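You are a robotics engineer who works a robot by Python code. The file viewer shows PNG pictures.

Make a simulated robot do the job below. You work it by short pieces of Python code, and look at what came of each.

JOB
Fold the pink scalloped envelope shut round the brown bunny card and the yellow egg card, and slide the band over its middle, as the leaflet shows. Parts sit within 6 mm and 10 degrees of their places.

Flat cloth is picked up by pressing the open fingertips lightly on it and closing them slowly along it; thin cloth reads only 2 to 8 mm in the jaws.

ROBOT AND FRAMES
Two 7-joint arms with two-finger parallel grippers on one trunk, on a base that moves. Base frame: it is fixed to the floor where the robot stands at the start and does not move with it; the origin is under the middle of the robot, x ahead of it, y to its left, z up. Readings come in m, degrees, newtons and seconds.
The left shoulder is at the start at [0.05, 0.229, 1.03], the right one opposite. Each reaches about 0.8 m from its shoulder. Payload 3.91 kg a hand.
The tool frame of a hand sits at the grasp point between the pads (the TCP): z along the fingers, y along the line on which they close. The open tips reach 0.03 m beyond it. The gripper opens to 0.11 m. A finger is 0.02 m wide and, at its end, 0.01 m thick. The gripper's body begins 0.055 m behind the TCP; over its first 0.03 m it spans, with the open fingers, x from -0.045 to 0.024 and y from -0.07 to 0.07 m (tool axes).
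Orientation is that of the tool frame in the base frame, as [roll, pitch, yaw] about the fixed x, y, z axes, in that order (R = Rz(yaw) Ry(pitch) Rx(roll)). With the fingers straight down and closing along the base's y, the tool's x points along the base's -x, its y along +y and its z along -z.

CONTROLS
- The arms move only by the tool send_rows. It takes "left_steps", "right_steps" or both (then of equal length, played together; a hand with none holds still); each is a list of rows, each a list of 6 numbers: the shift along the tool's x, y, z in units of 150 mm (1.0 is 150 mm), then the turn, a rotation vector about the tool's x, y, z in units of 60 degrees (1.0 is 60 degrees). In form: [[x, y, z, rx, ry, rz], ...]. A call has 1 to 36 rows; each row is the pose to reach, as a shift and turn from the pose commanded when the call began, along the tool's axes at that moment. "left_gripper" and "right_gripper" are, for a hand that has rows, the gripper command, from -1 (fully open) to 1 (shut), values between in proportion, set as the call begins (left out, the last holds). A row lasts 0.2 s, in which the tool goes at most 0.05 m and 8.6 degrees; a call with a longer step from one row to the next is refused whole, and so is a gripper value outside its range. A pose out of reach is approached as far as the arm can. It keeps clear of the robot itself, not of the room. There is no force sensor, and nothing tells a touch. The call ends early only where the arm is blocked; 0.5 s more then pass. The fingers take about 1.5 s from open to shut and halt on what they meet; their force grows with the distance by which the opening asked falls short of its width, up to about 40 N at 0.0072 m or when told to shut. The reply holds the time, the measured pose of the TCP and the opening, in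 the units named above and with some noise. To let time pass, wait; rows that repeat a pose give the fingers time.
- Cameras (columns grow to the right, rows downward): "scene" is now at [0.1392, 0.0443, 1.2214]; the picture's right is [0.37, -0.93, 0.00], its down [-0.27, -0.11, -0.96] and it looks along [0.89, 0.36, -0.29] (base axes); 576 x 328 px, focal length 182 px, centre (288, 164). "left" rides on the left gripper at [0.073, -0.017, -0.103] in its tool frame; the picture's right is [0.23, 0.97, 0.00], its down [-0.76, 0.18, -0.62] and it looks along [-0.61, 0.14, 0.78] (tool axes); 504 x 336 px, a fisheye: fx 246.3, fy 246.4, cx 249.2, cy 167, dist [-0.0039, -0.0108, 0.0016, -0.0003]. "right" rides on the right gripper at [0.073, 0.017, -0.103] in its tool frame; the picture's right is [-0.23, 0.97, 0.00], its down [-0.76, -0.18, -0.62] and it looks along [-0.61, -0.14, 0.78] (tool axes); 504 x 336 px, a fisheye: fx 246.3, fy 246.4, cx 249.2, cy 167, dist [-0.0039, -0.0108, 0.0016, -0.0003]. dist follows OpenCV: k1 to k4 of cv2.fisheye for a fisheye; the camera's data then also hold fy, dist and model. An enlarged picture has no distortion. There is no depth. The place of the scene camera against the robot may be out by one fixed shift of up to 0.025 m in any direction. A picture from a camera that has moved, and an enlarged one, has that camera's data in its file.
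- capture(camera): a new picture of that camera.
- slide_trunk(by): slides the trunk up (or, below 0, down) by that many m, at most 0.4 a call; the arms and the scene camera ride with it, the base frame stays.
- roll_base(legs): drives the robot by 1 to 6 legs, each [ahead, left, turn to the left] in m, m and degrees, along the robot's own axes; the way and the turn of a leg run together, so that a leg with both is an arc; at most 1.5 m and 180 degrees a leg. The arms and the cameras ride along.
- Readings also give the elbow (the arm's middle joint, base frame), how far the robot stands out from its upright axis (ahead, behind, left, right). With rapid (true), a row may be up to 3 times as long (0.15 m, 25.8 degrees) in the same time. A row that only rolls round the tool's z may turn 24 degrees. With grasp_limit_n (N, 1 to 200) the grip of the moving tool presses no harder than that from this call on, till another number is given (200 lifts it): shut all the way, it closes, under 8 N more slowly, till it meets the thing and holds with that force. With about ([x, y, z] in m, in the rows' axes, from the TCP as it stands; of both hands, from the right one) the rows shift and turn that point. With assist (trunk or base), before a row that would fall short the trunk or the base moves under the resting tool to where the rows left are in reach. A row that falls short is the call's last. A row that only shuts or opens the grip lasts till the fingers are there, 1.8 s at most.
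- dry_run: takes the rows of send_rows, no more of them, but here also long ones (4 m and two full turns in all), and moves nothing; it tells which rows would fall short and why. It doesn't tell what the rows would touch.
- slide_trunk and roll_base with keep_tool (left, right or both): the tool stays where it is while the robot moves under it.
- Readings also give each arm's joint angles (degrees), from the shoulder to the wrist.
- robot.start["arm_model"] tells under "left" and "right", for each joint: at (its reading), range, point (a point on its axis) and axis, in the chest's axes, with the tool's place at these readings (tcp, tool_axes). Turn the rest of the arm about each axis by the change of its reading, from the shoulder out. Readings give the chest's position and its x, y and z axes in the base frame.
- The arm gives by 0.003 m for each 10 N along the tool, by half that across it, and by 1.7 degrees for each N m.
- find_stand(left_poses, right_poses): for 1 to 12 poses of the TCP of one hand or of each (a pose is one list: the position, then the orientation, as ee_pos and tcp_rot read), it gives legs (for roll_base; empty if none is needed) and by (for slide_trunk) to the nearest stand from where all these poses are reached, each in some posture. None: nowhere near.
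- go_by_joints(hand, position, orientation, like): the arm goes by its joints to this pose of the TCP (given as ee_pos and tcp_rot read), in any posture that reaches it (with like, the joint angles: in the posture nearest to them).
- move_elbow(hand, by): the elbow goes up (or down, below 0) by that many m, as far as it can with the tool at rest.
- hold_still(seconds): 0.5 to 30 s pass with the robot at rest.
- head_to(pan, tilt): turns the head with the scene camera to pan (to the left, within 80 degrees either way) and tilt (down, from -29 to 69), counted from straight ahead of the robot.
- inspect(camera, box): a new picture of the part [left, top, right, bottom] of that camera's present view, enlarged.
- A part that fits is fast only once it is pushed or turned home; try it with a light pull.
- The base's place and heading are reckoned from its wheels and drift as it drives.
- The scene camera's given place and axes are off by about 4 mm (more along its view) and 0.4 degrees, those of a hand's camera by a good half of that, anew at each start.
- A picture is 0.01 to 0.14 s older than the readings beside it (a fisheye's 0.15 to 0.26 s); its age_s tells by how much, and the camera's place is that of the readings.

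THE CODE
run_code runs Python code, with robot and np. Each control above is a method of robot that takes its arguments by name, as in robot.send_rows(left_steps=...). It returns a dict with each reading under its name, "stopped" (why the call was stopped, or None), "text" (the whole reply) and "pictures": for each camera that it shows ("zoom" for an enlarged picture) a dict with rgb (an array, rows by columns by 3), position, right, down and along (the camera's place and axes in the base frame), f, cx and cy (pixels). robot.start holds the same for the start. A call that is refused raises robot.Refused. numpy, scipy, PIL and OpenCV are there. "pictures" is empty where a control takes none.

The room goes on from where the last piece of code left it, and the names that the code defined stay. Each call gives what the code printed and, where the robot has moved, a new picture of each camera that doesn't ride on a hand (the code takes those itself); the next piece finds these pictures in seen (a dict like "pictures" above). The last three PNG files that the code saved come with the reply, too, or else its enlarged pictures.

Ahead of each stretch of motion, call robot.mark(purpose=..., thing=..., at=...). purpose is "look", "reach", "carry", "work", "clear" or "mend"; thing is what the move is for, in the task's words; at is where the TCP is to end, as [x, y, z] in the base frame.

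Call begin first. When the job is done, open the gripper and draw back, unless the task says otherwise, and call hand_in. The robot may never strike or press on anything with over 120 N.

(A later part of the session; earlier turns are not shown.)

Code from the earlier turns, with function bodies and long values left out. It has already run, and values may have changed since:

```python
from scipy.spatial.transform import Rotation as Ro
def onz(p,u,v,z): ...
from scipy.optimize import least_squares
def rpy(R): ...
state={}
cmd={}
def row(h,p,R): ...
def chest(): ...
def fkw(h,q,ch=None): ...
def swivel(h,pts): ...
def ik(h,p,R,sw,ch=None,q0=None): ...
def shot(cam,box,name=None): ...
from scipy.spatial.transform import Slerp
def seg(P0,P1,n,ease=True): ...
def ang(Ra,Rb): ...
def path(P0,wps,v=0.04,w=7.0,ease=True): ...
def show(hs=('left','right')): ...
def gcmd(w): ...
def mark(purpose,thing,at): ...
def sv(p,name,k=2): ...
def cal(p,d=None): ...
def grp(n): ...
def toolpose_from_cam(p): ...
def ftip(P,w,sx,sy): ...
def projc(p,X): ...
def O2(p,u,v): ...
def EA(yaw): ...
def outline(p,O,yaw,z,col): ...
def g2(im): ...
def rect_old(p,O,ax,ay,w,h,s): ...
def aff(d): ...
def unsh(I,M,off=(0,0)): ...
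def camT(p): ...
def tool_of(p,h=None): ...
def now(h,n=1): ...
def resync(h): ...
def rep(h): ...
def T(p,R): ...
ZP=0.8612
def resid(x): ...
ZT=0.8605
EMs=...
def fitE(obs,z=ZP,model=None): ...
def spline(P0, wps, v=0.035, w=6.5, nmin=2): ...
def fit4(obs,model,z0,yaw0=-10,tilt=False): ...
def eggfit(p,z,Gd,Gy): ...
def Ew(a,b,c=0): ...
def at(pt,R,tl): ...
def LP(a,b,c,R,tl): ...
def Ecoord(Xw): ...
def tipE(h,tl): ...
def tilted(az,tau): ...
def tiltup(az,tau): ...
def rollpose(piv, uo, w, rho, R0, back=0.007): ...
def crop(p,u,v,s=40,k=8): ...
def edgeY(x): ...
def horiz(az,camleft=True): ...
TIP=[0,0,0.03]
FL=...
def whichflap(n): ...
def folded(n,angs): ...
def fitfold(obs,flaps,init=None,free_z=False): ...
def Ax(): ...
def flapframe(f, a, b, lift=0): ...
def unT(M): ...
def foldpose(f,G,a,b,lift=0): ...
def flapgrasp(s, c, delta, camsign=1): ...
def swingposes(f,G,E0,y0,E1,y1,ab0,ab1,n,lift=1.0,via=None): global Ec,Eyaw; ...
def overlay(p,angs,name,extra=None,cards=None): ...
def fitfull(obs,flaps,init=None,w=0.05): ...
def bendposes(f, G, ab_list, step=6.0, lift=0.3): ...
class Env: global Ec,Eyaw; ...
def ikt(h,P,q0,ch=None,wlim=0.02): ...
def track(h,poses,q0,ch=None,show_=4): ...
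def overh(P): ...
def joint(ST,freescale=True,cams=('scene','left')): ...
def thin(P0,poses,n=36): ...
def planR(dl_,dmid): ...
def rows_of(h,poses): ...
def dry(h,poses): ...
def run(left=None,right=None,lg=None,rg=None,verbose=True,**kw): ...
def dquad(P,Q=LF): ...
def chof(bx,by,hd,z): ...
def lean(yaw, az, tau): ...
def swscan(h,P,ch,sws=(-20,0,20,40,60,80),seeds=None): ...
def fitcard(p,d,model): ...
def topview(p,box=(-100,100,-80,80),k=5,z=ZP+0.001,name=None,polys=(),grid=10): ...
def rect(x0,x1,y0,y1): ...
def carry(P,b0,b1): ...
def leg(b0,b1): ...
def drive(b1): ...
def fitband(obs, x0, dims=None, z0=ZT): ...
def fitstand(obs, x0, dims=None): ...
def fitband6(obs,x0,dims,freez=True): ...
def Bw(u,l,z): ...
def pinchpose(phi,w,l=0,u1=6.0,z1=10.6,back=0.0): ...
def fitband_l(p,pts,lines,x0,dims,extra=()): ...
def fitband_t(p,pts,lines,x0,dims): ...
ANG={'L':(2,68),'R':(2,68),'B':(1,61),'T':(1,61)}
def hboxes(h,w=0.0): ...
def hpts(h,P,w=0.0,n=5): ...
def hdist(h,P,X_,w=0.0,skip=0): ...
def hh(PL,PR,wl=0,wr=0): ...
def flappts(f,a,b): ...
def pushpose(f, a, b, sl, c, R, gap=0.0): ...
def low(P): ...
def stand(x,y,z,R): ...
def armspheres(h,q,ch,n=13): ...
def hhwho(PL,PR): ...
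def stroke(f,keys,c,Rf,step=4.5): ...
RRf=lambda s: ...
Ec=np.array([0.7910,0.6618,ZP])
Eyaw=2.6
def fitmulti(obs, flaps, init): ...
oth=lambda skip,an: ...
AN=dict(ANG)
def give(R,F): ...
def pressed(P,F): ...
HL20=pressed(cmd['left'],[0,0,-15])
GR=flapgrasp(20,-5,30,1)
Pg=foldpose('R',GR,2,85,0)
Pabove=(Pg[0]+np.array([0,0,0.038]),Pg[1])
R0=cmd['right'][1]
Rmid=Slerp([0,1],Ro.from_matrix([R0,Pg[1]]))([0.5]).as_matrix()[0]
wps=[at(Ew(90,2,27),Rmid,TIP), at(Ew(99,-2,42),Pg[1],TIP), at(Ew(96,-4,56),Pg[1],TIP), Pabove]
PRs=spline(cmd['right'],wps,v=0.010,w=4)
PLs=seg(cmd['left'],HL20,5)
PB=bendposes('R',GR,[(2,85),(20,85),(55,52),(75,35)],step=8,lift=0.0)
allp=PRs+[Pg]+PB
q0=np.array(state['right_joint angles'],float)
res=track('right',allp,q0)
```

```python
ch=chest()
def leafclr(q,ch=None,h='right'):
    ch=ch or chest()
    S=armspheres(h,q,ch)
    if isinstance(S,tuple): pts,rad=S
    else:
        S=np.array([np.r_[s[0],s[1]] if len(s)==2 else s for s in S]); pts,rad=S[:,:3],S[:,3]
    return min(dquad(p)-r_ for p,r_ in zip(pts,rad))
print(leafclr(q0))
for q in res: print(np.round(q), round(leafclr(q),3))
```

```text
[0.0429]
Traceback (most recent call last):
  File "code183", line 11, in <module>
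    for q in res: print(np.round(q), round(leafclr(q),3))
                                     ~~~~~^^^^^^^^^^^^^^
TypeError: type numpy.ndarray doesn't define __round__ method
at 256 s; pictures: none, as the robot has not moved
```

```python
_lc=leafclr
def leafclr(q,ch=None,h='right'): return float(np.ravel(_lc(q,ch,h))[0])
for q in res: print(np.round(q), round(leafclr(q),3))
print(np.round(state['right_joint angles']))
```

```text
[  99.    5. -124.   97. -117.   48.  112.] 0.045
[ 100.    4. -124.   98. -118.   52.  114.] 0.051
[ 101.    3. -124.   99. -118.   56.  115.] 0.059
[ 102.    1. -124.  100. -117.   61.  116.] 0.07
[ 103.    2. -123.  101. -116.   62.  115.] 0.076
[ 103.    1. -122.  101. -115.   63.  115.] 0.078
[ 103.    0. -121.  100. -115.   64.  114.] 0.08
[  98.   -1. -123.   97. -119.   62.  117.] 0.06
[  98.   -4. -123.   94. -116.   66.  113.] 0.067
[  97.   -8. -122.   89. -112.   72.  107.] 0.071
[  96.  -12. -122.   83. -109.   77.  102.] 0.072
[  94.  -16. -121.   77. -107.   83.   97.] 0.076
[  99.    5. -124.   96. -116.   46.  112.]
at 256 s; pictures: none, as the robot has not moved
```

```python
mark('reach','right side flap of the envelope',Pg[0])
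PRs=spline(cmd['right'],wps,v=0.008,w=4)
r=run(left=PLs,right=PRs+[PRs[-1]])
rep('left');rep('right')
pl=shot('left',[230,90,370,210],'l0.png'); pr=shot('right',[160,60,320,220],'r0.png'); ps=shot('scene',[235,155,335,230],'s0.png')
```

```text
t 259.2 chest [0.3259, 0.4793, 1.2039]
left p [0.8366 0.668  0.8912] err mm [-1.1  1.   5. ] rpy [153.3, 3.8, 1.5] rerr [0.05 0.02 0.05] w 0.0 q [75.8, 33.9, -93.4, 72.0, -71.5, 65.1, 26.6] el [0.5935, 0.8951, 1.1368]
right p [0.7745 0.5735 0.9468] err mm [-0.5 -0.1  1.6] rpy [-176.4, -30.3, 0.9] rerr [ 0.12 -0.34  0.1 ] w 0.0 q [105.9, -1.1, -123.4, 99.8, -112.9, 60.6, 116.0] el [0.6958, 0.3103, 1.2806]
left cam-pose [0.8367 0.6673 0.8914] err mm [-1.   0.3  5.2] rerr [ 0.05 -0.14  0.11]
right cam-pose [0.775  0.5703 0.9467] err mm [ 0.  -3.3  1.5] rerr [ 0.01 -0.31 -0.02]
at 259 s; pictures: scene, l0.png, r0.png, s0.png
```

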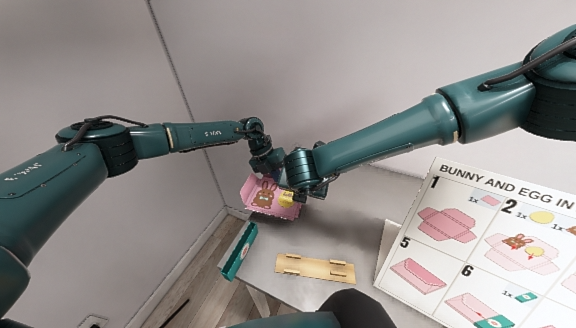

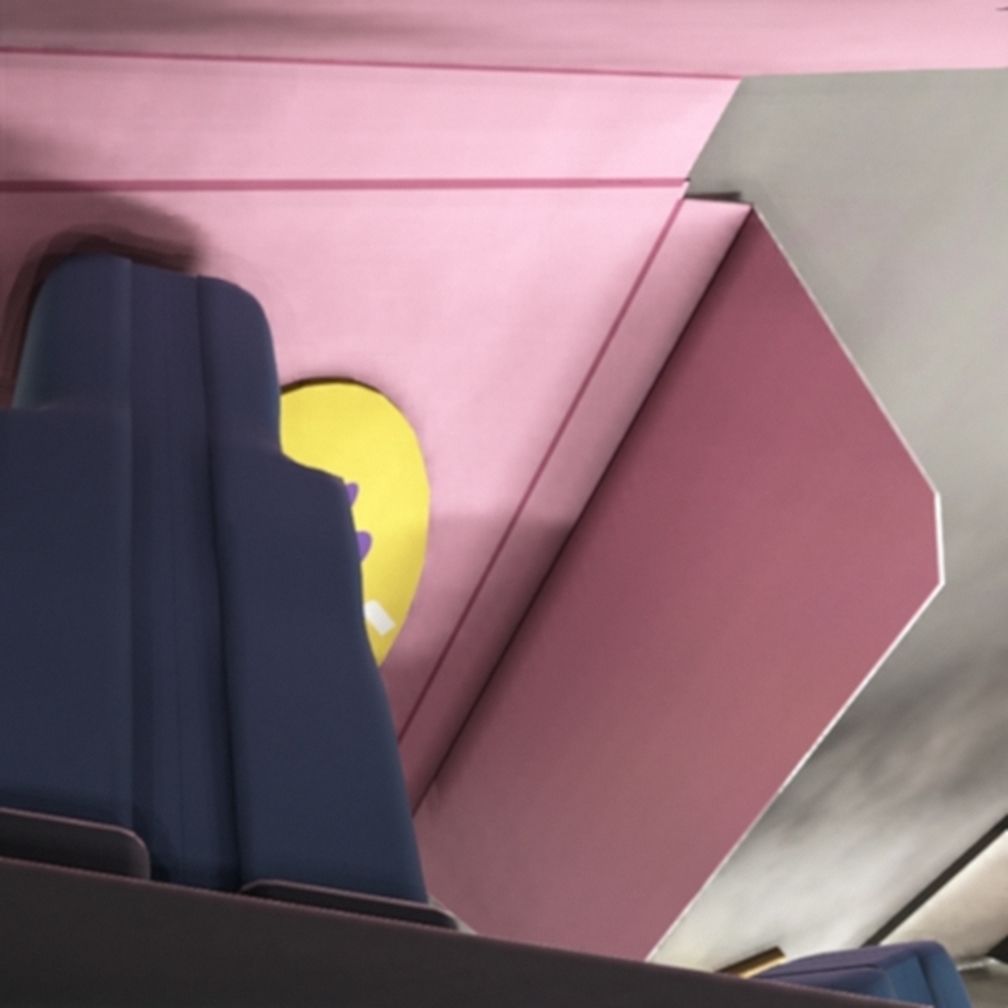

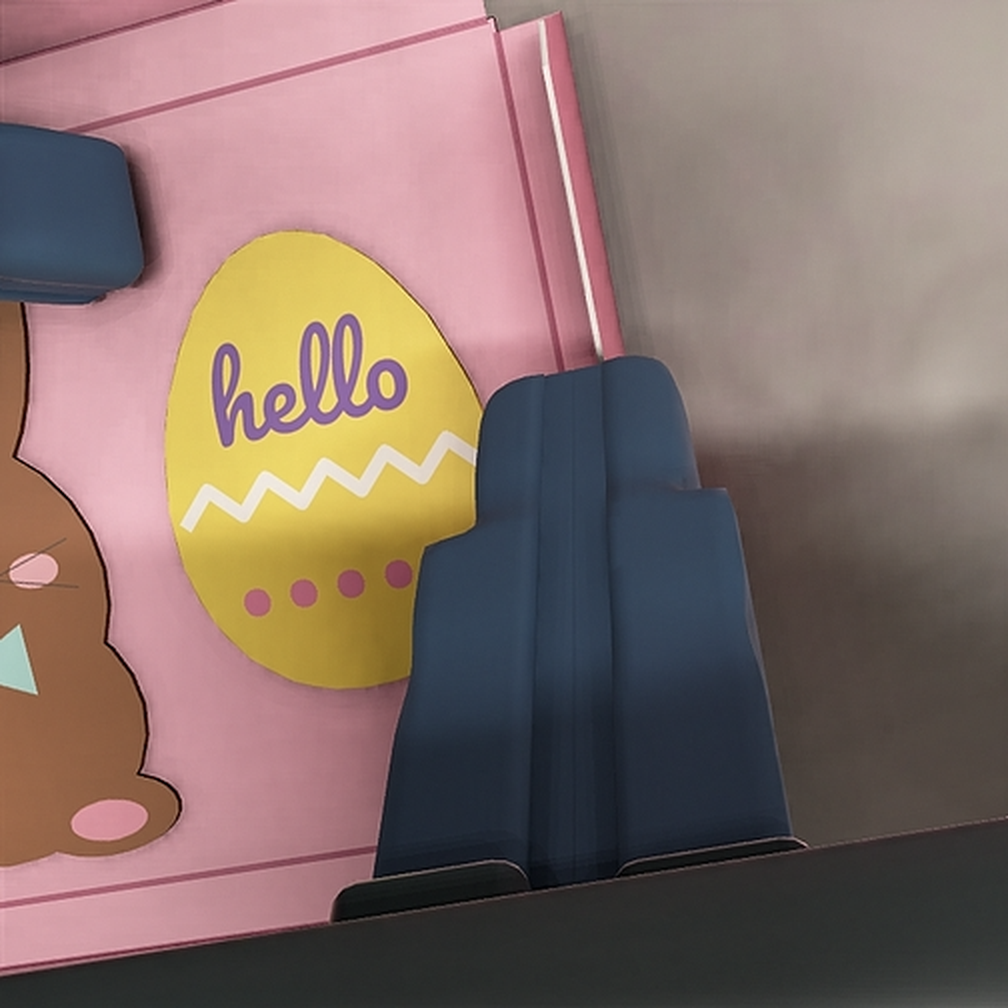

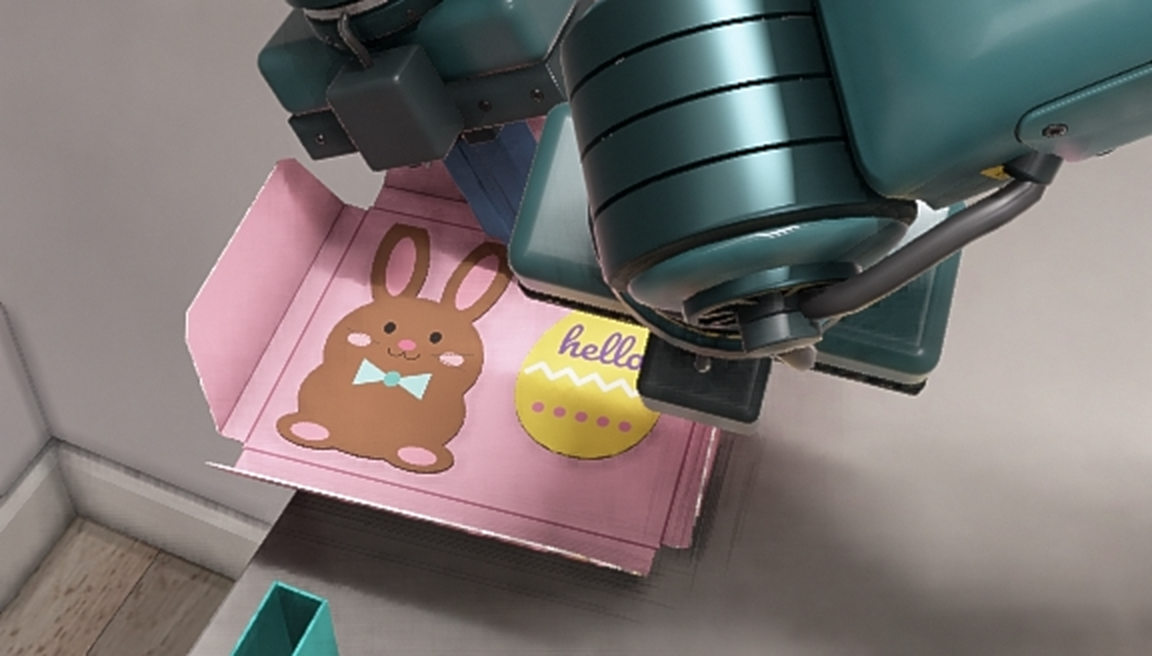

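```python
rep('right'); rep('right')
print({k:v for k,v in EMs.items()})
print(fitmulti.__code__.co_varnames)
overlay(pl,AN,'l1.png'); overlay(pr,AN,'r1.png')
```

```text
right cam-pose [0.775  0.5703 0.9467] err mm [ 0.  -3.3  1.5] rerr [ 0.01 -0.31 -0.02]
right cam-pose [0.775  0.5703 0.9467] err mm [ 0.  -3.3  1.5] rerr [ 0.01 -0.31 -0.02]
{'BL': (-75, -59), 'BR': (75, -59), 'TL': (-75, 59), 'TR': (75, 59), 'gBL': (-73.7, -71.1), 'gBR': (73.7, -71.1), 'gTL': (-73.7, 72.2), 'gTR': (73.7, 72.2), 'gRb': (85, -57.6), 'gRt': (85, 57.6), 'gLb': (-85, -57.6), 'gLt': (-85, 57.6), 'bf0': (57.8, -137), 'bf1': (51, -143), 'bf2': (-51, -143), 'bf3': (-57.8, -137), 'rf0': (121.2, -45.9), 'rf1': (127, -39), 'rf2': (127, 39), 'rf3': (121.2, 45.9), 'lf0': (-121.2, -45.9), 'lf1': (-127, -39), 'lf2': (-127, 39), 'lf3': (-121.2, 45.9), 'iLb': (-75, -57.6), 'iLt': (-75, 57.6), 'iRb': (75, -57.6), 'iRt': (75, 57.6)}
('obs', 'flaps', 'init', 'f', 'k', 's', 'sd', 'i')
at 259 s; pictures: l1.png, r1.png
```

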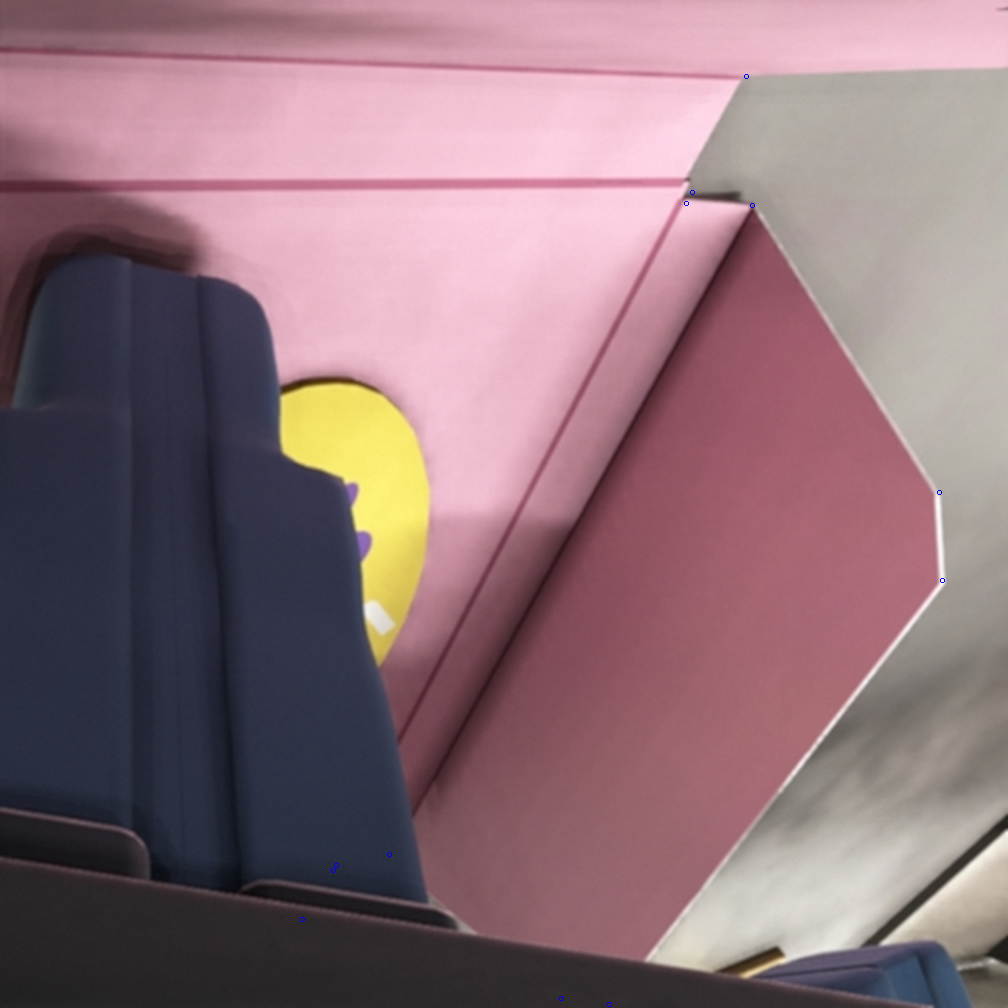

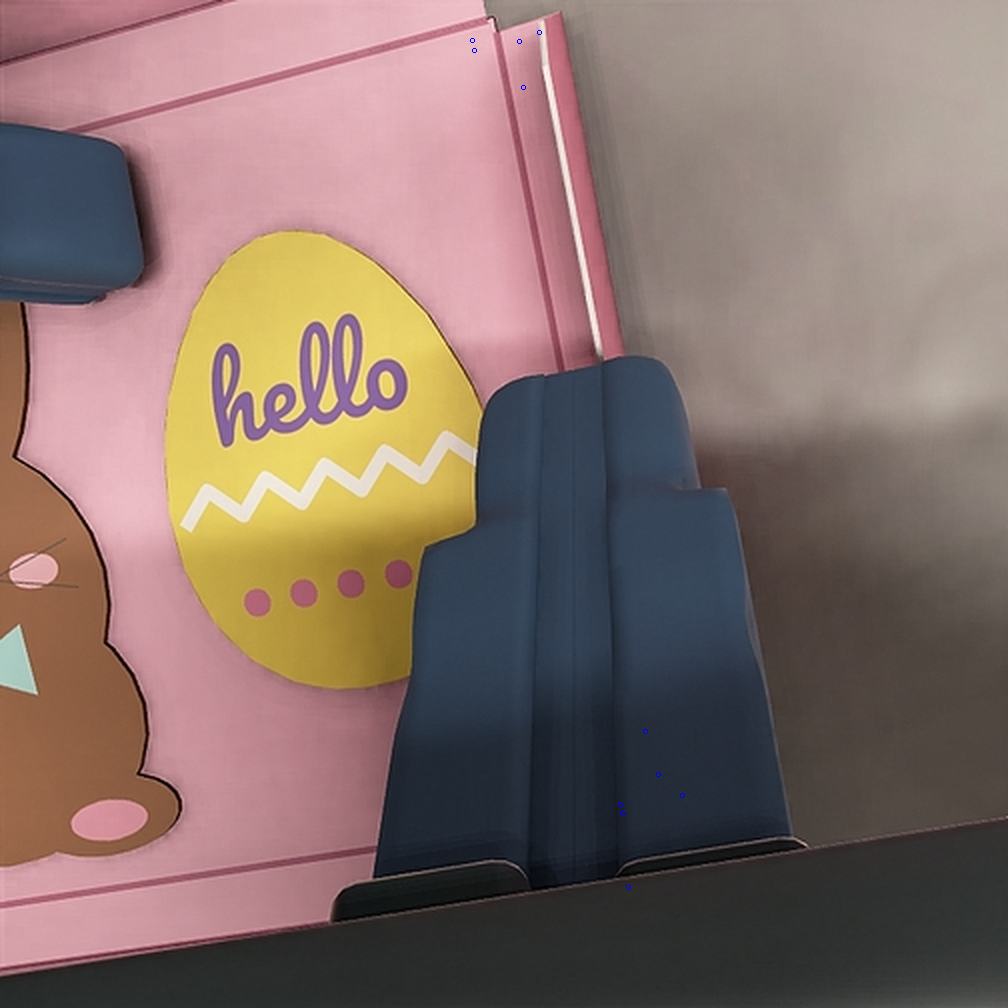

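```python
obs=[(pr,{'TR':(494,18),'iRt':(496,32),'gRt':(561,13),'rf3':(542,22),'rf2':(546,67)})]
try:
    print(fitfull(obs,['R'],{'R':(2,85)}))
except Exception as e:
    import traceback; traceback.print_exc()
for nm,uv in obs[0][1].items():
    if nm in('TR','iRt','gRt'): print(nm,Ecoord(onz(pr,*O2(pr,*uv),ZP)).round(1))
print(Ecoord(onz(pr,*O2(pr,351,584),ZP+0.0015)).round(1))
```

```text
[ 0.795   0.6594  1.9059 -1.2381  0.411   1.6135  2.753  86.3524] rms 0.83
(array([ 0.795 ,  0.6594,  1.9059, -1.2381,  0.411 ,  1.6135,  2.753 , 86.3524]), <function fitfull.<locals>.<lambda> at 0x7f7b6f38de40>, array([ 0.0776,  2.0808, -0.1431, -2.0819,  0.0623,  0.046 ,  0.0091, -0.3556, -0.0068,  0.3078, -0.0619,  0.0205,  0.0807]))
Traceback (most recent call last):
  File "code187", line 8, in <module>
    if nm in('TR','iRt','gRt'): print(nm,Ecoord(onz(pr,*O2(pr,*uv),ZP)).round(1))
                                                ~~~^^^^^^^^^^^^^^^^^^^
TypeError: onz() takes 4 positional arguments but 5 were given
at 259 s; pictures: none, as the robot has not moved
```

```python
ANG['R']=(2,85)
PRs=seg(cmd['right'],Pg,6)
r=run(right=PRs+[PRs[-1]],rg=0.024)
rep('right')
pr=shot('right',[160,60,320,220],'r0.png'); pl=shot('left',[230,90,370,210],'l0.png')
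overlay(pr,ANG,'r0.png'); overlay(pl,ANG,'l0.png')
```

```text
t 260.9 chest [0.3253, 0.478, 1.2053]
right p [0.7761 0.5723 0.908 ] err mm [ 1.1 -1.3  0.8] rpy [-176.5, -30.2, 0.9] rerr [ 0.04 -0.24  0.05] w 0.0242 q [101.4, -3.1, -126.9, 96.9, -117.0, 58.6, 118.6] el [0.7046, 0.3233, 1.2525]
right cam-pose [0.7768 0.5703 0.9072] err mm [ 1.8 -3.3  0.1] rerr [ 0.01 -0.12 -0.09]
at 261 s; pictures: scene, r0.png, l0.png
```

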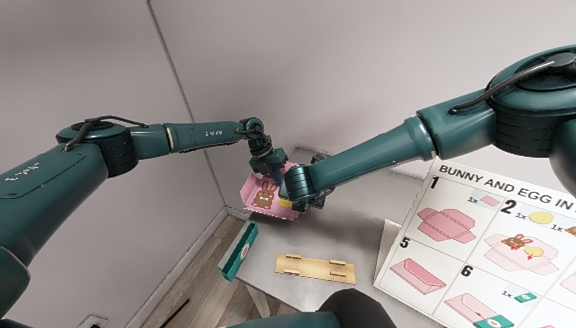

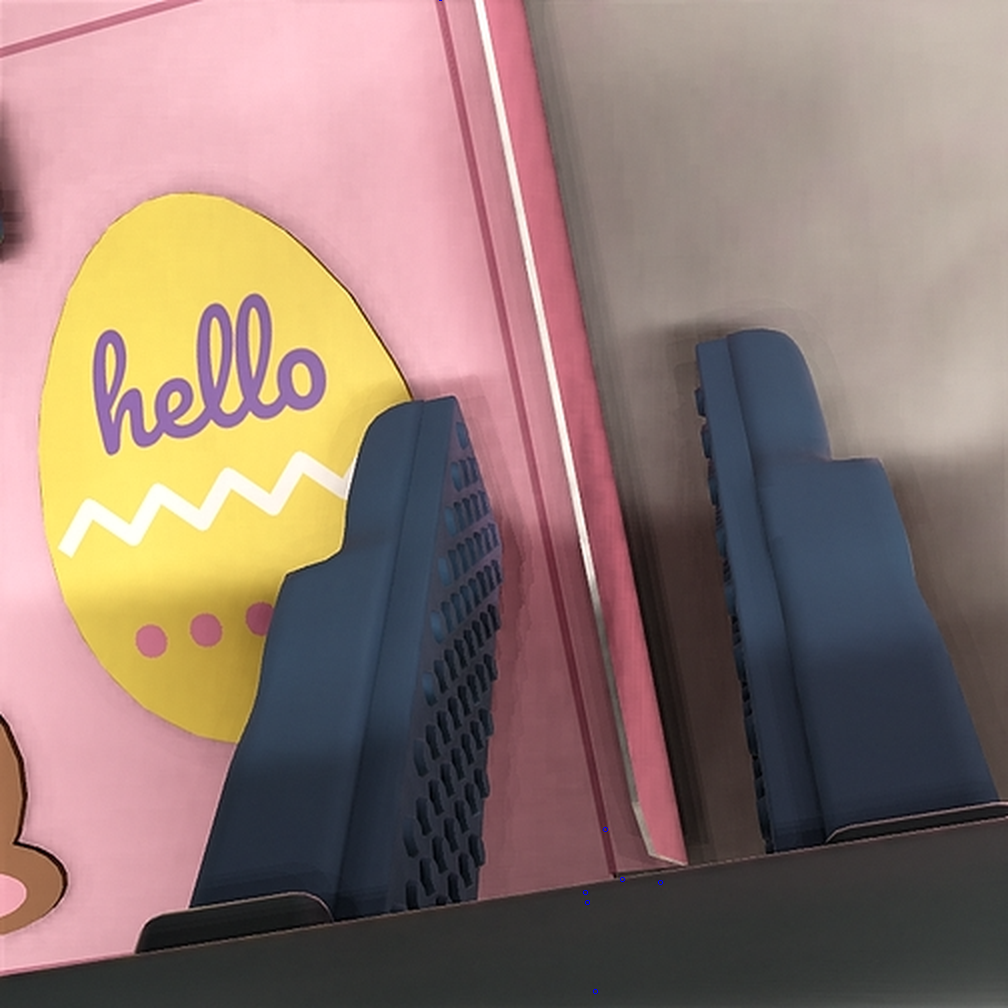

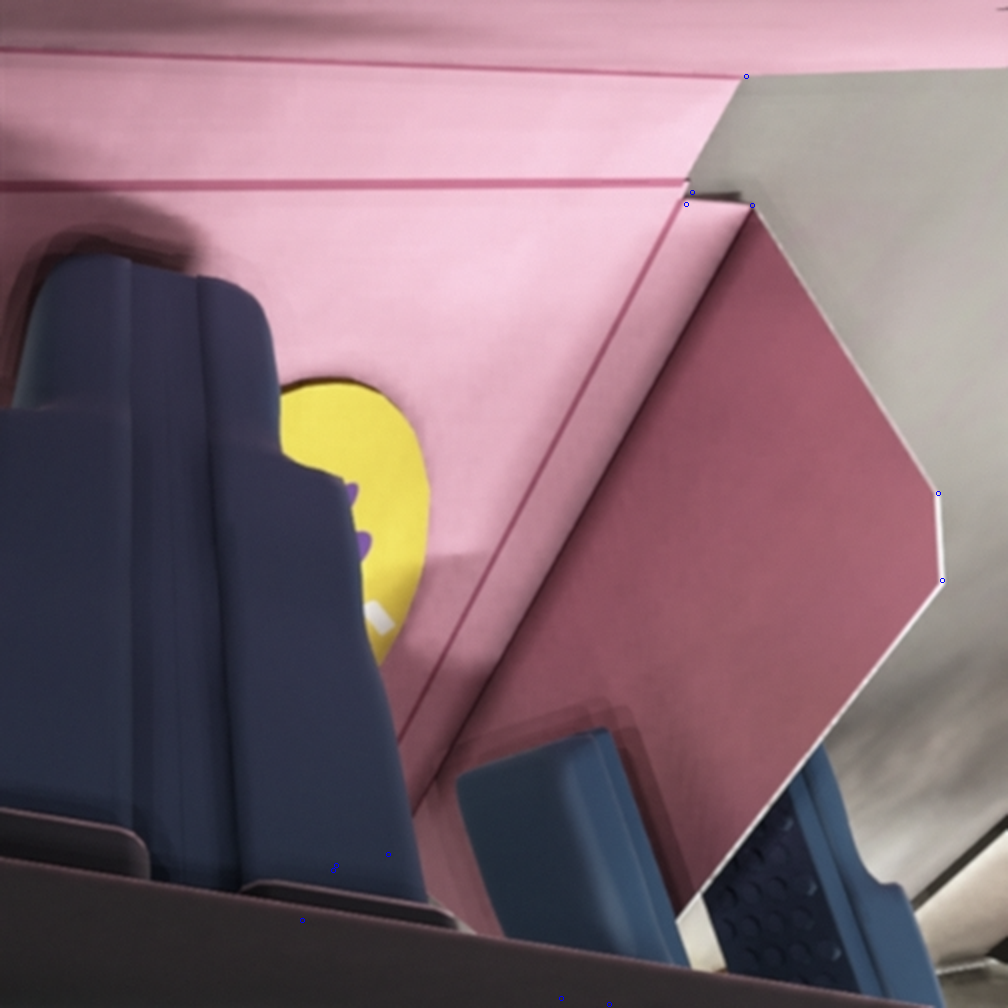

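```python
pr=shot('right',[150,15,350,215],'r0.png')
import inspect as I_
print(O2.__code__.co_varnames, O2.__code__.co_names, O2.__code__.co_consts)
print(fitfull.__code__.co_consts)
```

```text
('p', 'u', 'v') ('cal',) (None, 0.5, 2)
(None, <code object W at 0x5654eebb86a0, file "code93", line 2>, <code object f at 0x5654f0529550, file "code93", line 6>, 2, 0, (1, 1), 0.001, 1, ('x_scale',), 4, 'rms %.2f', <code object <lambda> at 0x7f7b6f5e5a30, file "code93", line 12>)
at 261 s; pictures: r0.png
```

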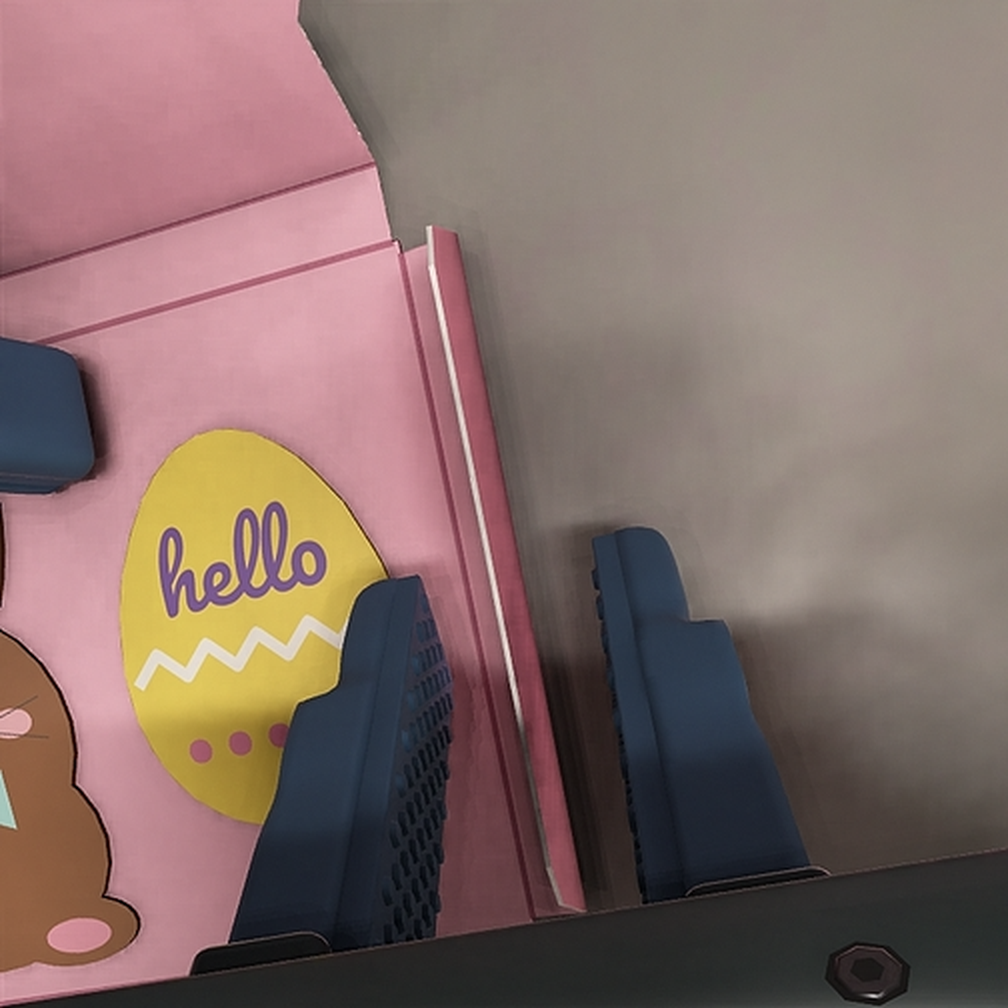

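```python
print(folded('rf2',ANG), projc(pr,Ew(75,59)), EA(Eyaw))
def fitrel(p,pts,lines=(),free=(),angs=None,h=None,wz=1.0,wt=1.0,verbose=True):
    """E pose in this picture's own world; pts {name or (x,y,z):uv}, lines [(n0,n1,uv)]; free e.g. ['Ra','Rb']"""
    angs=dict(angs or ANG)
    def unpack(x):
        an={k:list(v) for k,v in angs.items()}
        for i,n in enumerate(free): an[n[0]]['ab'.index(n[1])]=x[6+i]
        A=EA(Eyaw+x[3])@Ro.from_rotvec(np.radians([x[4],x[5],0])).as_matrix()
        O=np.r_[Ec,ZP]+EA(Eyaw)@x[:3]/1000
        return an,A,O
    def W(n,an,A,O):
        e=np.asarray(folded(n,an) if isinstance(n,str) else n,float)
        return O+A@e/1000
    def f(x):
        an,A,O=unpack(x); r=[]
        for n,uv in pts.items(): r+=list(np.array(projc(p,W(n,an,A,O)))-uv)
        for n0,n1,uv in lines:
            a=np.array(projc(p,W(n0,an,A,O))); b=np.array(projc(p,W(n1,an,A,O))); d=(b-a)/np.linalg.norm(b-a)
            r.append(d[0]*(uv[1]-a[1])-d[1]*(uv[0]-a[0]))
        return np.r_[r,x[2]*wz,x[4]*3*wt,x[5]*3*wt,x[:2]*0.02]
    x0=np.r_[np.zeros(6),[angs[n[0]]['ab'.index(n[1])] for n in free]]
    s=least_squares(f,x0); an,A,O=unpack(s.x)
    sd=np.sqrt(np.diag(np.linalg.pinv(s.jac.T@s.jac)))
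    if verbose: print('dE',s.x[:6].round(2),'angles',dict(zip(free,s.x[6:].round(1))),'sd',sd.round(1),'rms %.2f'%np.sqrt(np.mean(s.fun**2)))
    if h:
        P=tool_of(p,h); tp=A.T@(P[0]+P[1]@TIP-O)*1000
        ct=Ecoord(cmd[h][0]+cmd[h][1]@TIP)
        if verbose: print('tip in E',tp.round(1),'cmd tip',ct.round(1),'diff',(tp-ct).round(1))
        return s.x,an,tp-ct
    return s.x,an
fitrel(pr,{'TR':(398,240),'iRt':(401,253),'gRt':(456,233),'rf3':(429,227),'rf2':(431,266),'gTR':(375,164),'gRb':(585,911),'rf0':(558,904),'rf1':(549,868)},
  [('iRt','iRb',(533,915)),('TL','TR',(60,339)),('gTL','gTR',(5,274))],['Ra','Rb'],h='right')
```

```text
[87.192  39.     42.2914] [189.8291 131.8234] [[ 0.0454  0.999   0.    ]
 [-0.999   0.0454  0.    ]
 [ 0.      0.      1.    ]]
Traceback (most recent call last):
  File "code190", line 32, in <module>
    fitrel(pr,{'TR':(398,240),'iRt':(401,253),'gRt':(456,233),'rf3':(429,227),'rf2':(431,266),'gTR':(375,164),'gRb':(585,911),'rf0':(558,904),'rf1':(549,868)},
    ~~~~~~^^^^^^^^^^^^^^^^^^^^^^^^^^^^^^^^^^^^^^^^^^^^^^^^^^^^^^^^^^^^^^^^^^^^^^^^^^^^^^^^^^^^^^^^^^^^^^^^^^^^^^^^^^^^^^^^^^^^^^^^^^^^^^^^^^^^^^^^^^^^^^^^^^^^^
  File "code190", line 23, in fitrel
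    s=least_squares(f,x0); an,A,O=unpack(s.x)
  File "code190", line 16, in f
    an,A,O=unpack(x); r=[]
           ~~~~~~^^^
  File "code190", line 10, in unpack
    O=np.r_[Ec,ZP]+EA(Eyaw)@x[:3]/1000
      ~~~~~~~~~~~~^~~~~~~~~~~~~~~~~~~~
ValueError: operands could not be broadcast together with shapes (4,) (3,)
at 261 s; pictures: none, as the robot has not moved
```

```python
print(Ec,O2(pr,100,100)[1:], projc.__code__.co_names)
def p2(p,X): return (np.array(projc(p,X))+0.5)*2-0.5
def fitrel(p,pts,lines=(),free=(),angs=None,h=None,wz=1.0,wt=1.0,verbose=True):
    angs=dict(angs or ANG)
    def unpack(x):
        an={k:list(v) for k,v in angs.items()}
        for i,n in enumerate(free): an[n[0]]['ab'.index(n[1])]=x[6+i]
        A=EA(Eyaw+x[3])@Ro.from_rotvec(np.radians([x[4],x[5],0])).as_matrix()
        O=Ew(*x[:3])
        return an,A,O
    def W(n,an,A,O):
        e=np.asarray(folded(n,an) if isinstance(n,str) else n,float)
        return O+A@e/1000
    def f(x):
        an,A,O=unpack(x); r=[]
        for n,uv in pts.items(): r+=list(p2(p,W(n,an,A,O))-uv)
        for n0,n1,uv in lines:
            a=p2(p,W(n0,an,A,O)); b=p2(p,W(n1,an,A,O)); d=(b-a)/np.linalg.norm(b-a)
            r.append(d[0]*(uv[1]-a[1])-d[1]*(uv[0]-a[0]))
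        return np.r_[np.array(r)/2,x[2]*wz,x[4]*3*wt,x[5]*3*wt,x[:2]*0.02]
    x0=np.r_[np.zeros(6),[angs[n[0]]['ab'.index(n[1])] for n in free]]
    s=least_squares(f,x0); an,A,O=unpack(s.x)
    sd=np.sqrt(np.diag(np.linalg.pinv(s.jac.T@s.jac)))
    if verbose: print('dE',s.x[:6].round(2),'angles',dict(zip(free,s.x[6:].round(1).tolist())),'sd',sd.round(1),'rms %.2f'%np.sqrt(np.mean(s.fun**2)))
    if h:
        P=tool_of(p,h); tp=A.T@(P[0]+P[1]@TIP-O)*1000
        ct=Ecoord(cmd[h][0]+cmd[h][1]@TIP)
        if verbose: print('tip in E',tp.round(1),'cmd tip',ct.round(1),'diff',(tp-ct).round(1))
        return s.x,an,tp-ct
    return s.x,an
print(Ew(0,0,0))
_=fitrel(pr,{'TR':(398,240),'iRt':(401,253),'gRt':(456,233),'rf3':(429,227),'rf2':(431,266),'gTR':(375,164),'gRb':(585,911),'rf0':(558,904),'rf1':(549,868)},
  [('iRt','iRb',(533,915)),('TL','TR',(60,339)),('gTL','gTR',(5,274))],['Ra','Rb'],h='right')
_=fitrel(pl,{'TR':(689,182),'iRt':(684,199),'gRt':(752,206),'rf3':(937,494),'rf2':(942,583),'gTR':(741,76)},
  [('iRt','iRb',(400,740)),('gRt','gRb',(417,810)),('TL','TR',(5,186)),('gTL','gTR',(5,49)),('rf2','rf1',(650,958))],['Ra','Rb'],h='left')
```

```text
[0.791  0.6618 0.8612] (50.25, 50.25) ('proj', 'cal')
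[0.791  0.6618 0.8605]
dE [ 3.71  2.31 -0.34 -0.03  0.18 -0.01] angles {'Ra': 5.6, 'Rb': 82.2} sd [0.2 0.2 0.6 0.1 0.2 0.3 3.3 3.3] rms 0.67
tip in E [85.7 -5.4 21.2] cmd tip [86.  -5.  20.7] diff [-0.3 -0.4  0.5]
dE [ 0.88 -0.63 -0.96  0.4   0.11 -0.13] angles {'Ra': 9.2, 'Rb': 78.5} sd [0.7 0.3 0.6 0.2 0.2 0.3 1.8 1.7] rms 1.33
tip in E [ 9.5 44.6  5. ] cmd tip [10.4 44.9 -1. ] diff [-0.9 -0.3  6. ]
at 261 s; pictures: none, as the robot has not moved
```

```python
def p2(p,X): return np.array(projc(p,X))*2-0.5
_Ew0=Ew
mark('work','right side flap of the envelope',foldpose('R',GR,75,35,0)[0])
r=run(right=[cmd['right']],rg=0.0,grasp_limit_n=35)
PB=bendposes('R',GR,[(2,85),(20,85),(55,52),(75,35)],step=6,lift=0.3)
print(len(PB))
PB=bendposes('R',GR,[(2,85),(20,85),(55,52),(75,35)],step=3,lift=0.3)
print(len(PB))
for P in PB: print(Ecoord(P[0]+P[1]@TIP).round(1),rpy(P[1]).round(1))
pl=shot('left',[230,90,370,210],'l0.png')
```

```text
t 261.9 chest [0.3253, 0.4782, 1.2052]
right p [0.7757 0.5722 0.9081] err mm [ 0.7 -1.4  0.9] rpy [-176.5, -30.3, 1.0] rerr [ 0.04 -0.34  0.15] w 0.0 q [101.4, -3.1, -126.9, 97.1, -117.4, 58.6, 118.9] el [0.7046, 0.3233, 1.2525]
5
10
[85.5 -5.  21.3] [-178.3  -30.     1.8]
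[84.7 -5.  21.7] [179.3 -30.    3. ]
[83.8 -5.  22.1] [176.5 -30.    4.3]
[82.8 -5.  22.5] [173.4 -29.8   5.9]
[81.8 -5.  22.8] [170.2 -29.6   7.5]
[80.7 -5.  23.1] [167.  -29.4   9.1]
[79.6 -5.  23.4] [164.  -29.   10.5]
[76.5 -5.  26.9] [161.2 -28.7  11.9]
[73.  -5.  28.7] [158.9 -28.3  13. ]
[70.7 -5.  29.2] [157.2 -28.   13.8]
at 262 s; pictures: scene, l0.png
```

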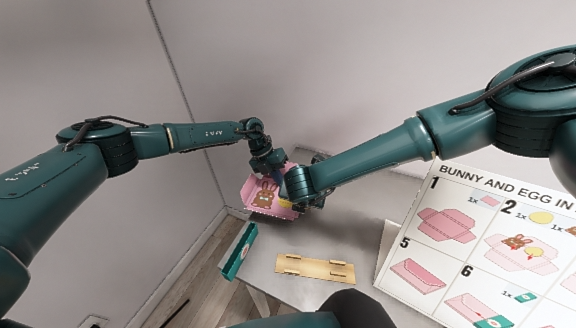

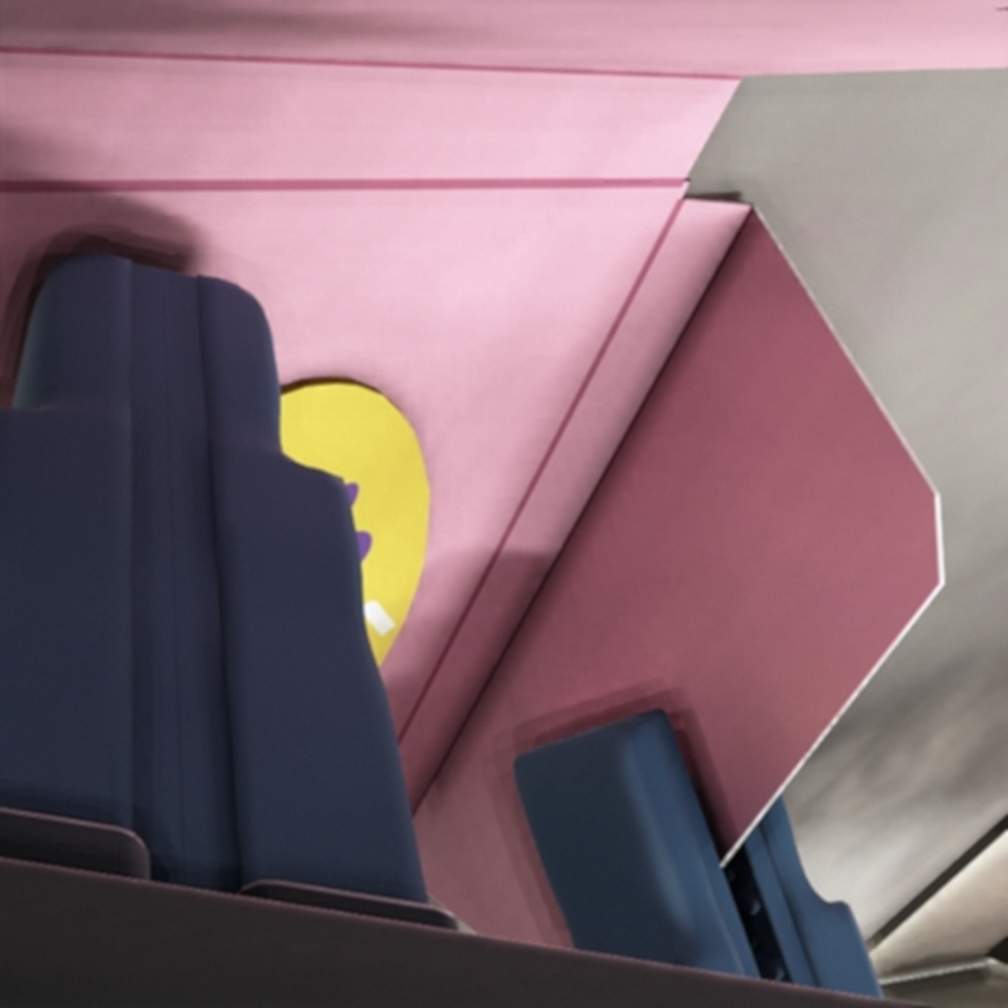

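```python
def bend2(f,G,abl,da=7.0,dth=4.0,lift=0.3,inw=0.0):
    abl=np.array(abl,float); d=np.diff(abl,axis=0)
    L=np.r_[0,np.cumsum(np.maximum(np.abs(d[:,0])/da,np.abs(d.sum(1))/dth))]
    n=int(np.ceil(L[-1])); out=[]
    u=EA(Eyaw)@FL[f][0]
    for k in range(1,n+1):
        t=L[-1]*k/n; a=np.interp(t,L,abl[:,0]); b=np.interp(t,L,abl[:,1])
        P=foldpose(f,G,a,b,lift*min(1,k/3))
        out.append((P[0]-u*inw/1000*np.clip((a-20)/50,0,1),P[1]))
    return out
PB=bend2('R',GR,[(2,85),(20,83),(55,53),(75,35)])
for P in PB: print(Ecoord(P[0]+P[1]@TIP).round(1),rpy(P[1]).round(1))
r=run(right=PB+[PB[-1]])
rep('left');rep('right')
pl=shot('left',[230,90,370,210],'l0.png'); pr=shot('right',[150,15,350,215],'r0.png')
```

```text
[84.6 -5.  21.6] [178.9 -30.    3.1]
[83.1 -5.  22.4] [174.3 -29.9   5.4]
[81.6 -5.  23.1] [169.8 -29.6   7.7]
[80.  -5.  23.6] [165.3 -29.2   9.9]
[79.1 -5.  24.6] [164.  -29.   10.5]
[78.2 -5.  25.5] [162.9 -28.9  11.1]
[77.1 -5.  26.4] [161.8 -28.7  11.6]
[76.  -5.  27.2] [160.7 -28.6  12.1]
[74.7 -5.  27.8] [159.6 -28.4  12.7]
[73.4 -5.  28.4] [158.7 -28.3  13. ]
[72.1 -5.  28.9] [158.  -28.2  13.4]
[70.7 -5.  29.2] [157.2 -28.   13.8]
t 264.9 chest [0.3258, 0.4767, 1.1999]
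right p [0.7755 0.599  0.9134] err mm [ 1.7 -0.1 -0.7] rpy [157.1, -28.0, 13.3] rerr [-0.1   0.   -0.52] w 0.0 q [91.6, -14.4, -117.4, 77.4, -110.5, 85.9, 96.2] el [0.685, 0.3831, 1.2018]
left cam-pose [0.837  0.6666 0.8921] err mm [-0.7 -0.4  5.8] rerr [-0.06 -0.35  0.03]
right cam-pose [0.775  0.5974 0.9153] err mm [ 1.1 -1.7  1.2] rerr [ 0.03  0.03 -0.61]
at 265 s; pictures: scene, l0.png, r0.png
```

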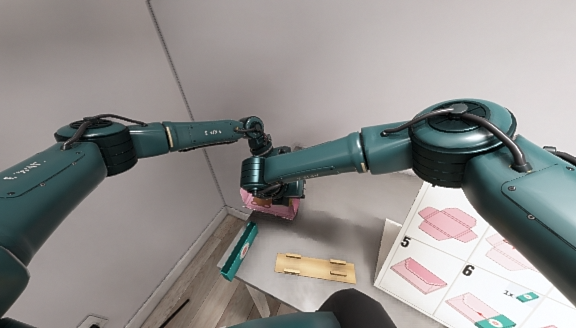

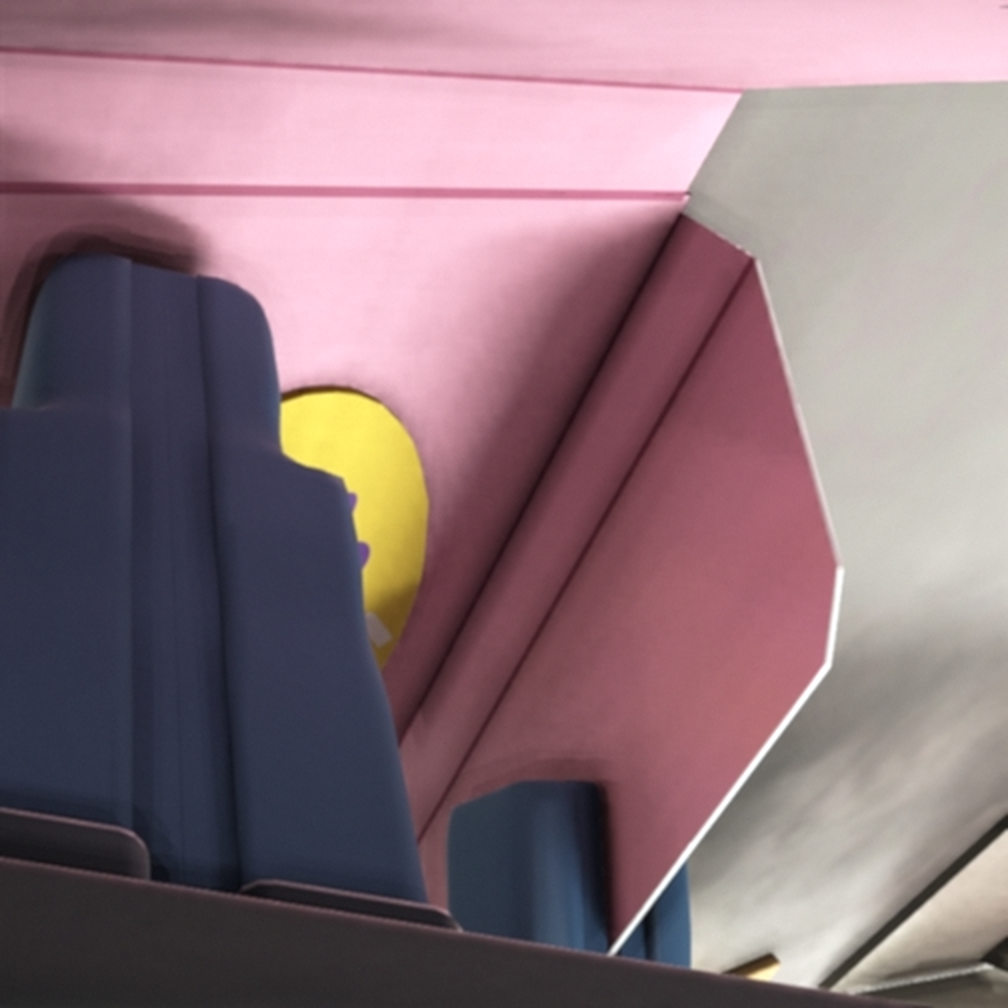

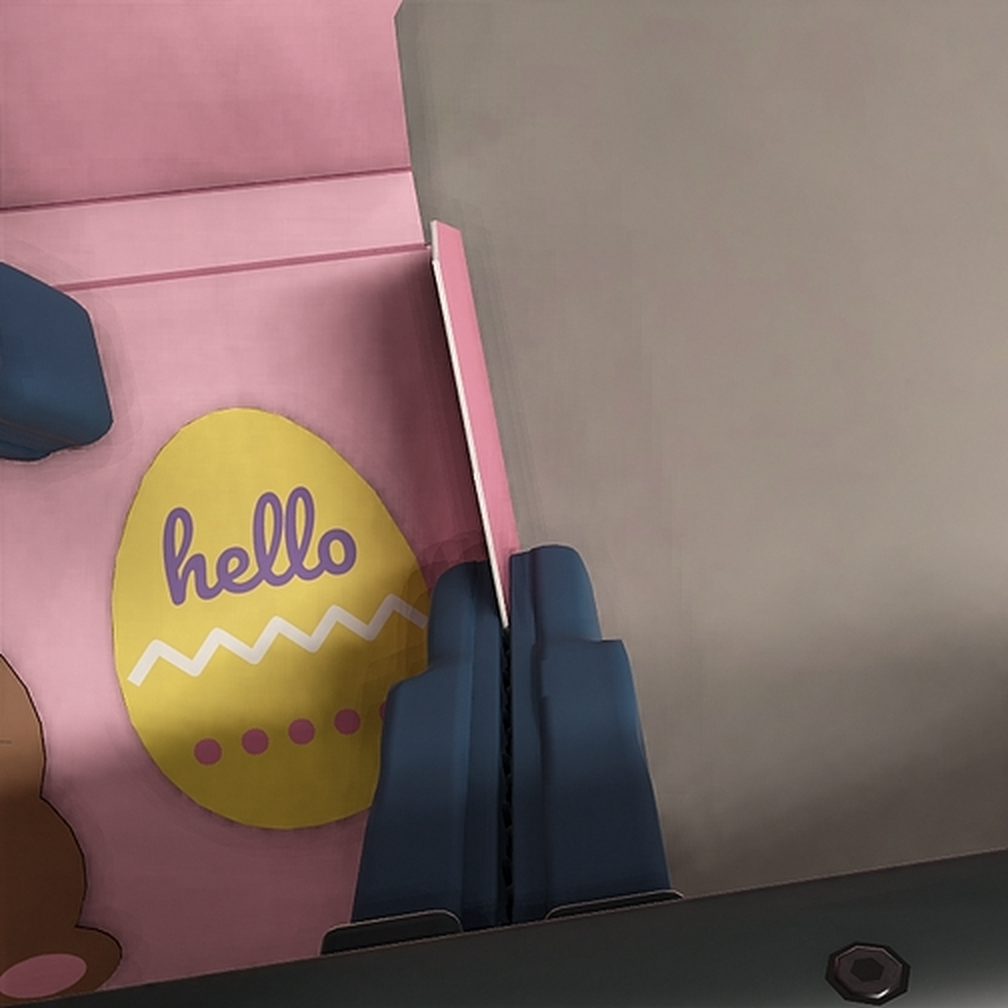

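```python
an=dict(ANG); an['R']=(70,40)
_=fitrel(pl,{'TR':(689,196),'iRt':(683,214),'gRt':(755,258),'rf3':(841,569),'rf2':(829,665),'gTR':(742,92)},
  [('iRt','iRb',(402,742)),('gRt','gRb',(420,838)),('TL','TR',(5,187)),('gTL','gTR',(5,49)),('rf2','rf1',(612,950))],['Ra','Rb'],angs=an,h='left',wt=0.2)
_=fitrel(pr,{'TR':(430,244),'gRt':(458,231),'rf3':(434,222),'rf2':(435,261),'gTR':(411,169)},
  [('TL','TR',(65,287)),('gTL','gTR',(5,209)),('rf2','rf1',(506,622))],['Ra','Rb'],angs=an,h='right',wt=0.5)
print(state['right_elbow'], leafclr(np.array(state['right_joint angles'])))
```

```text
dE [ 2.19 -1.23 -1.83 -0.1   0.32 -1.53] angles {'Ra': 76.8, 'Rb': 30.8} sd [0.6 0.4 0.8 0.3 0.2 0.5 2.4 2.5] rms 1.21
tip in E [ 8.7 45.6  6.2] cmd tip [10.4 44.9 -1. ] diff [-1.7  0.7  7.2]
dE [ 3.64  3.38 -0.64 -0.42  0.27  0.19] angles {'Ra': 75.1, 'Rb': 35.5} sd [0.6 0.5 1.  0.3 0.2 0.6 2.7 3.1] rms 0.77
tip in E [69.  -6.8 31.3] cmd tip [70.7 -5.  29.2] diff [-1.8 -1.8  2.1]
[0.685, 0.3831, 1.2018] 0.06158213237993193
at 265 s; pictures: none, as the robot has not moved
```

```python
def fingerpose(f,xo,c,zl,w,thh,dl,cs=1):
    """outer finger's lowest pad-face corner at outward coord xo, height zl (mm above table); hand lean thh (90=vertical), in-plane tilt dl"""
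    R=foldpose(f,flapgrasp(20,c,dl,cs),0,thh,0)[1]
    u=EA(Eyaw)@FL[f][0]
    sy=np.sign(R[:,1]@u)
    cs_=[np.array([sx*0.01,sy*w/2,0.03]) for sx in(-1,1)]
    k=min(cs_,key=lambda v:(R@v)[2])
    lat=np.cross([0,0,1.],FL[f][0]); 
    e=FL[f][0]*xo+np.abs(lat)*c
    return (Ew(e[0],e[1],zl)-R@k,R)
HLc=cmd['left']
for dl in (20,25,30):
 for c in (-5,-12):
  for thh in (82,86):
    o=[]
    for xo,ab in ((87,(41,68)),(71,(118,68))):
        P=fingerpose('R',xo,c,6.5,0.056,thh,dl)
        o.append('hh %.1f oth %.1f R %.1f low %.1f'%(hh(HLc,P,0,0.056)*1000,hdist('right',P,oth('R',ANG),0.056)*1000,hdist('right',P,flappts('R',*ab),0.056)*1000,(hpts('right',P,0.056)[:,2].min()-ZT)*1000))
    print(dl,c,thh,o)
```

```text
20 -5 82 ['hh 23.6 oth 37.7 R 0.0 low 5.1', 'hh 13.5 oth 36.5 R 0.0 low 5.1']
20 -5 86 ['hh 18.2 oth 36.4 R 0.0 low 5.8', 'hh 7.0 oth 35.8 R 0.0 low 5.8']
20 -12 82 ['hh 29.2 oth 31.8 R 0.0 low 5.1', 'hh 17.9 oth 30.8 R 0.0 low 5.1']
20 -12 86 ['hh 21.4 oth 30.5 R 0.0 low 5.8', 'hh 13.6 oth 30.0 R 0.0 low 5.8']
25 -5 82 ['hh 23.8 oth 29.8 R 0.0 low 5.1', 'hh 18.6 oth 28.7 R 0.0 low 5.1']
25 -5 86 ['hh 22.0 oth 28.6 R 0.0 low 5.8', 'hh 14.6 oth 28.1 R 0.0 low 5.8']
25 -12 82 ['hh 30.3 oth 24.1 R 0.0 low 5.1', 'hh 24.4 oth 22.7 R 0.0 low 5.1']
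25 -12 86 ['hh 26.9 oth 22.7 R 0.0 low 5.8', 'hh 21.5 oth 22.0 R 0.0 low 5.8']
30 -5 82 ['hh 24.3 oth 22.2 R 0.0 low 5.1', 'hh 22.4 oth 21.1 R 0.2 low 5.1']
30 -5 86 ['hh 25.2 oth 21.0 R 0.0 low 5.8', 'hh 22.3 oth 20.4 R 0.2 low 5.8']
30 -12 82 ['hh 30.9 oth 16.2 R 0.0 low 5.1', 'hh 29.4 oth 15.0 R 0.0 low 5.1']
30 -12 86 ['hh 31.6 oth 14.9 R 0.0 low 5.8', 'hh 29.3 oth 14.4 R 0.0 low 5.8']
at 265 s; pictures: none, as the robot has not moved
```

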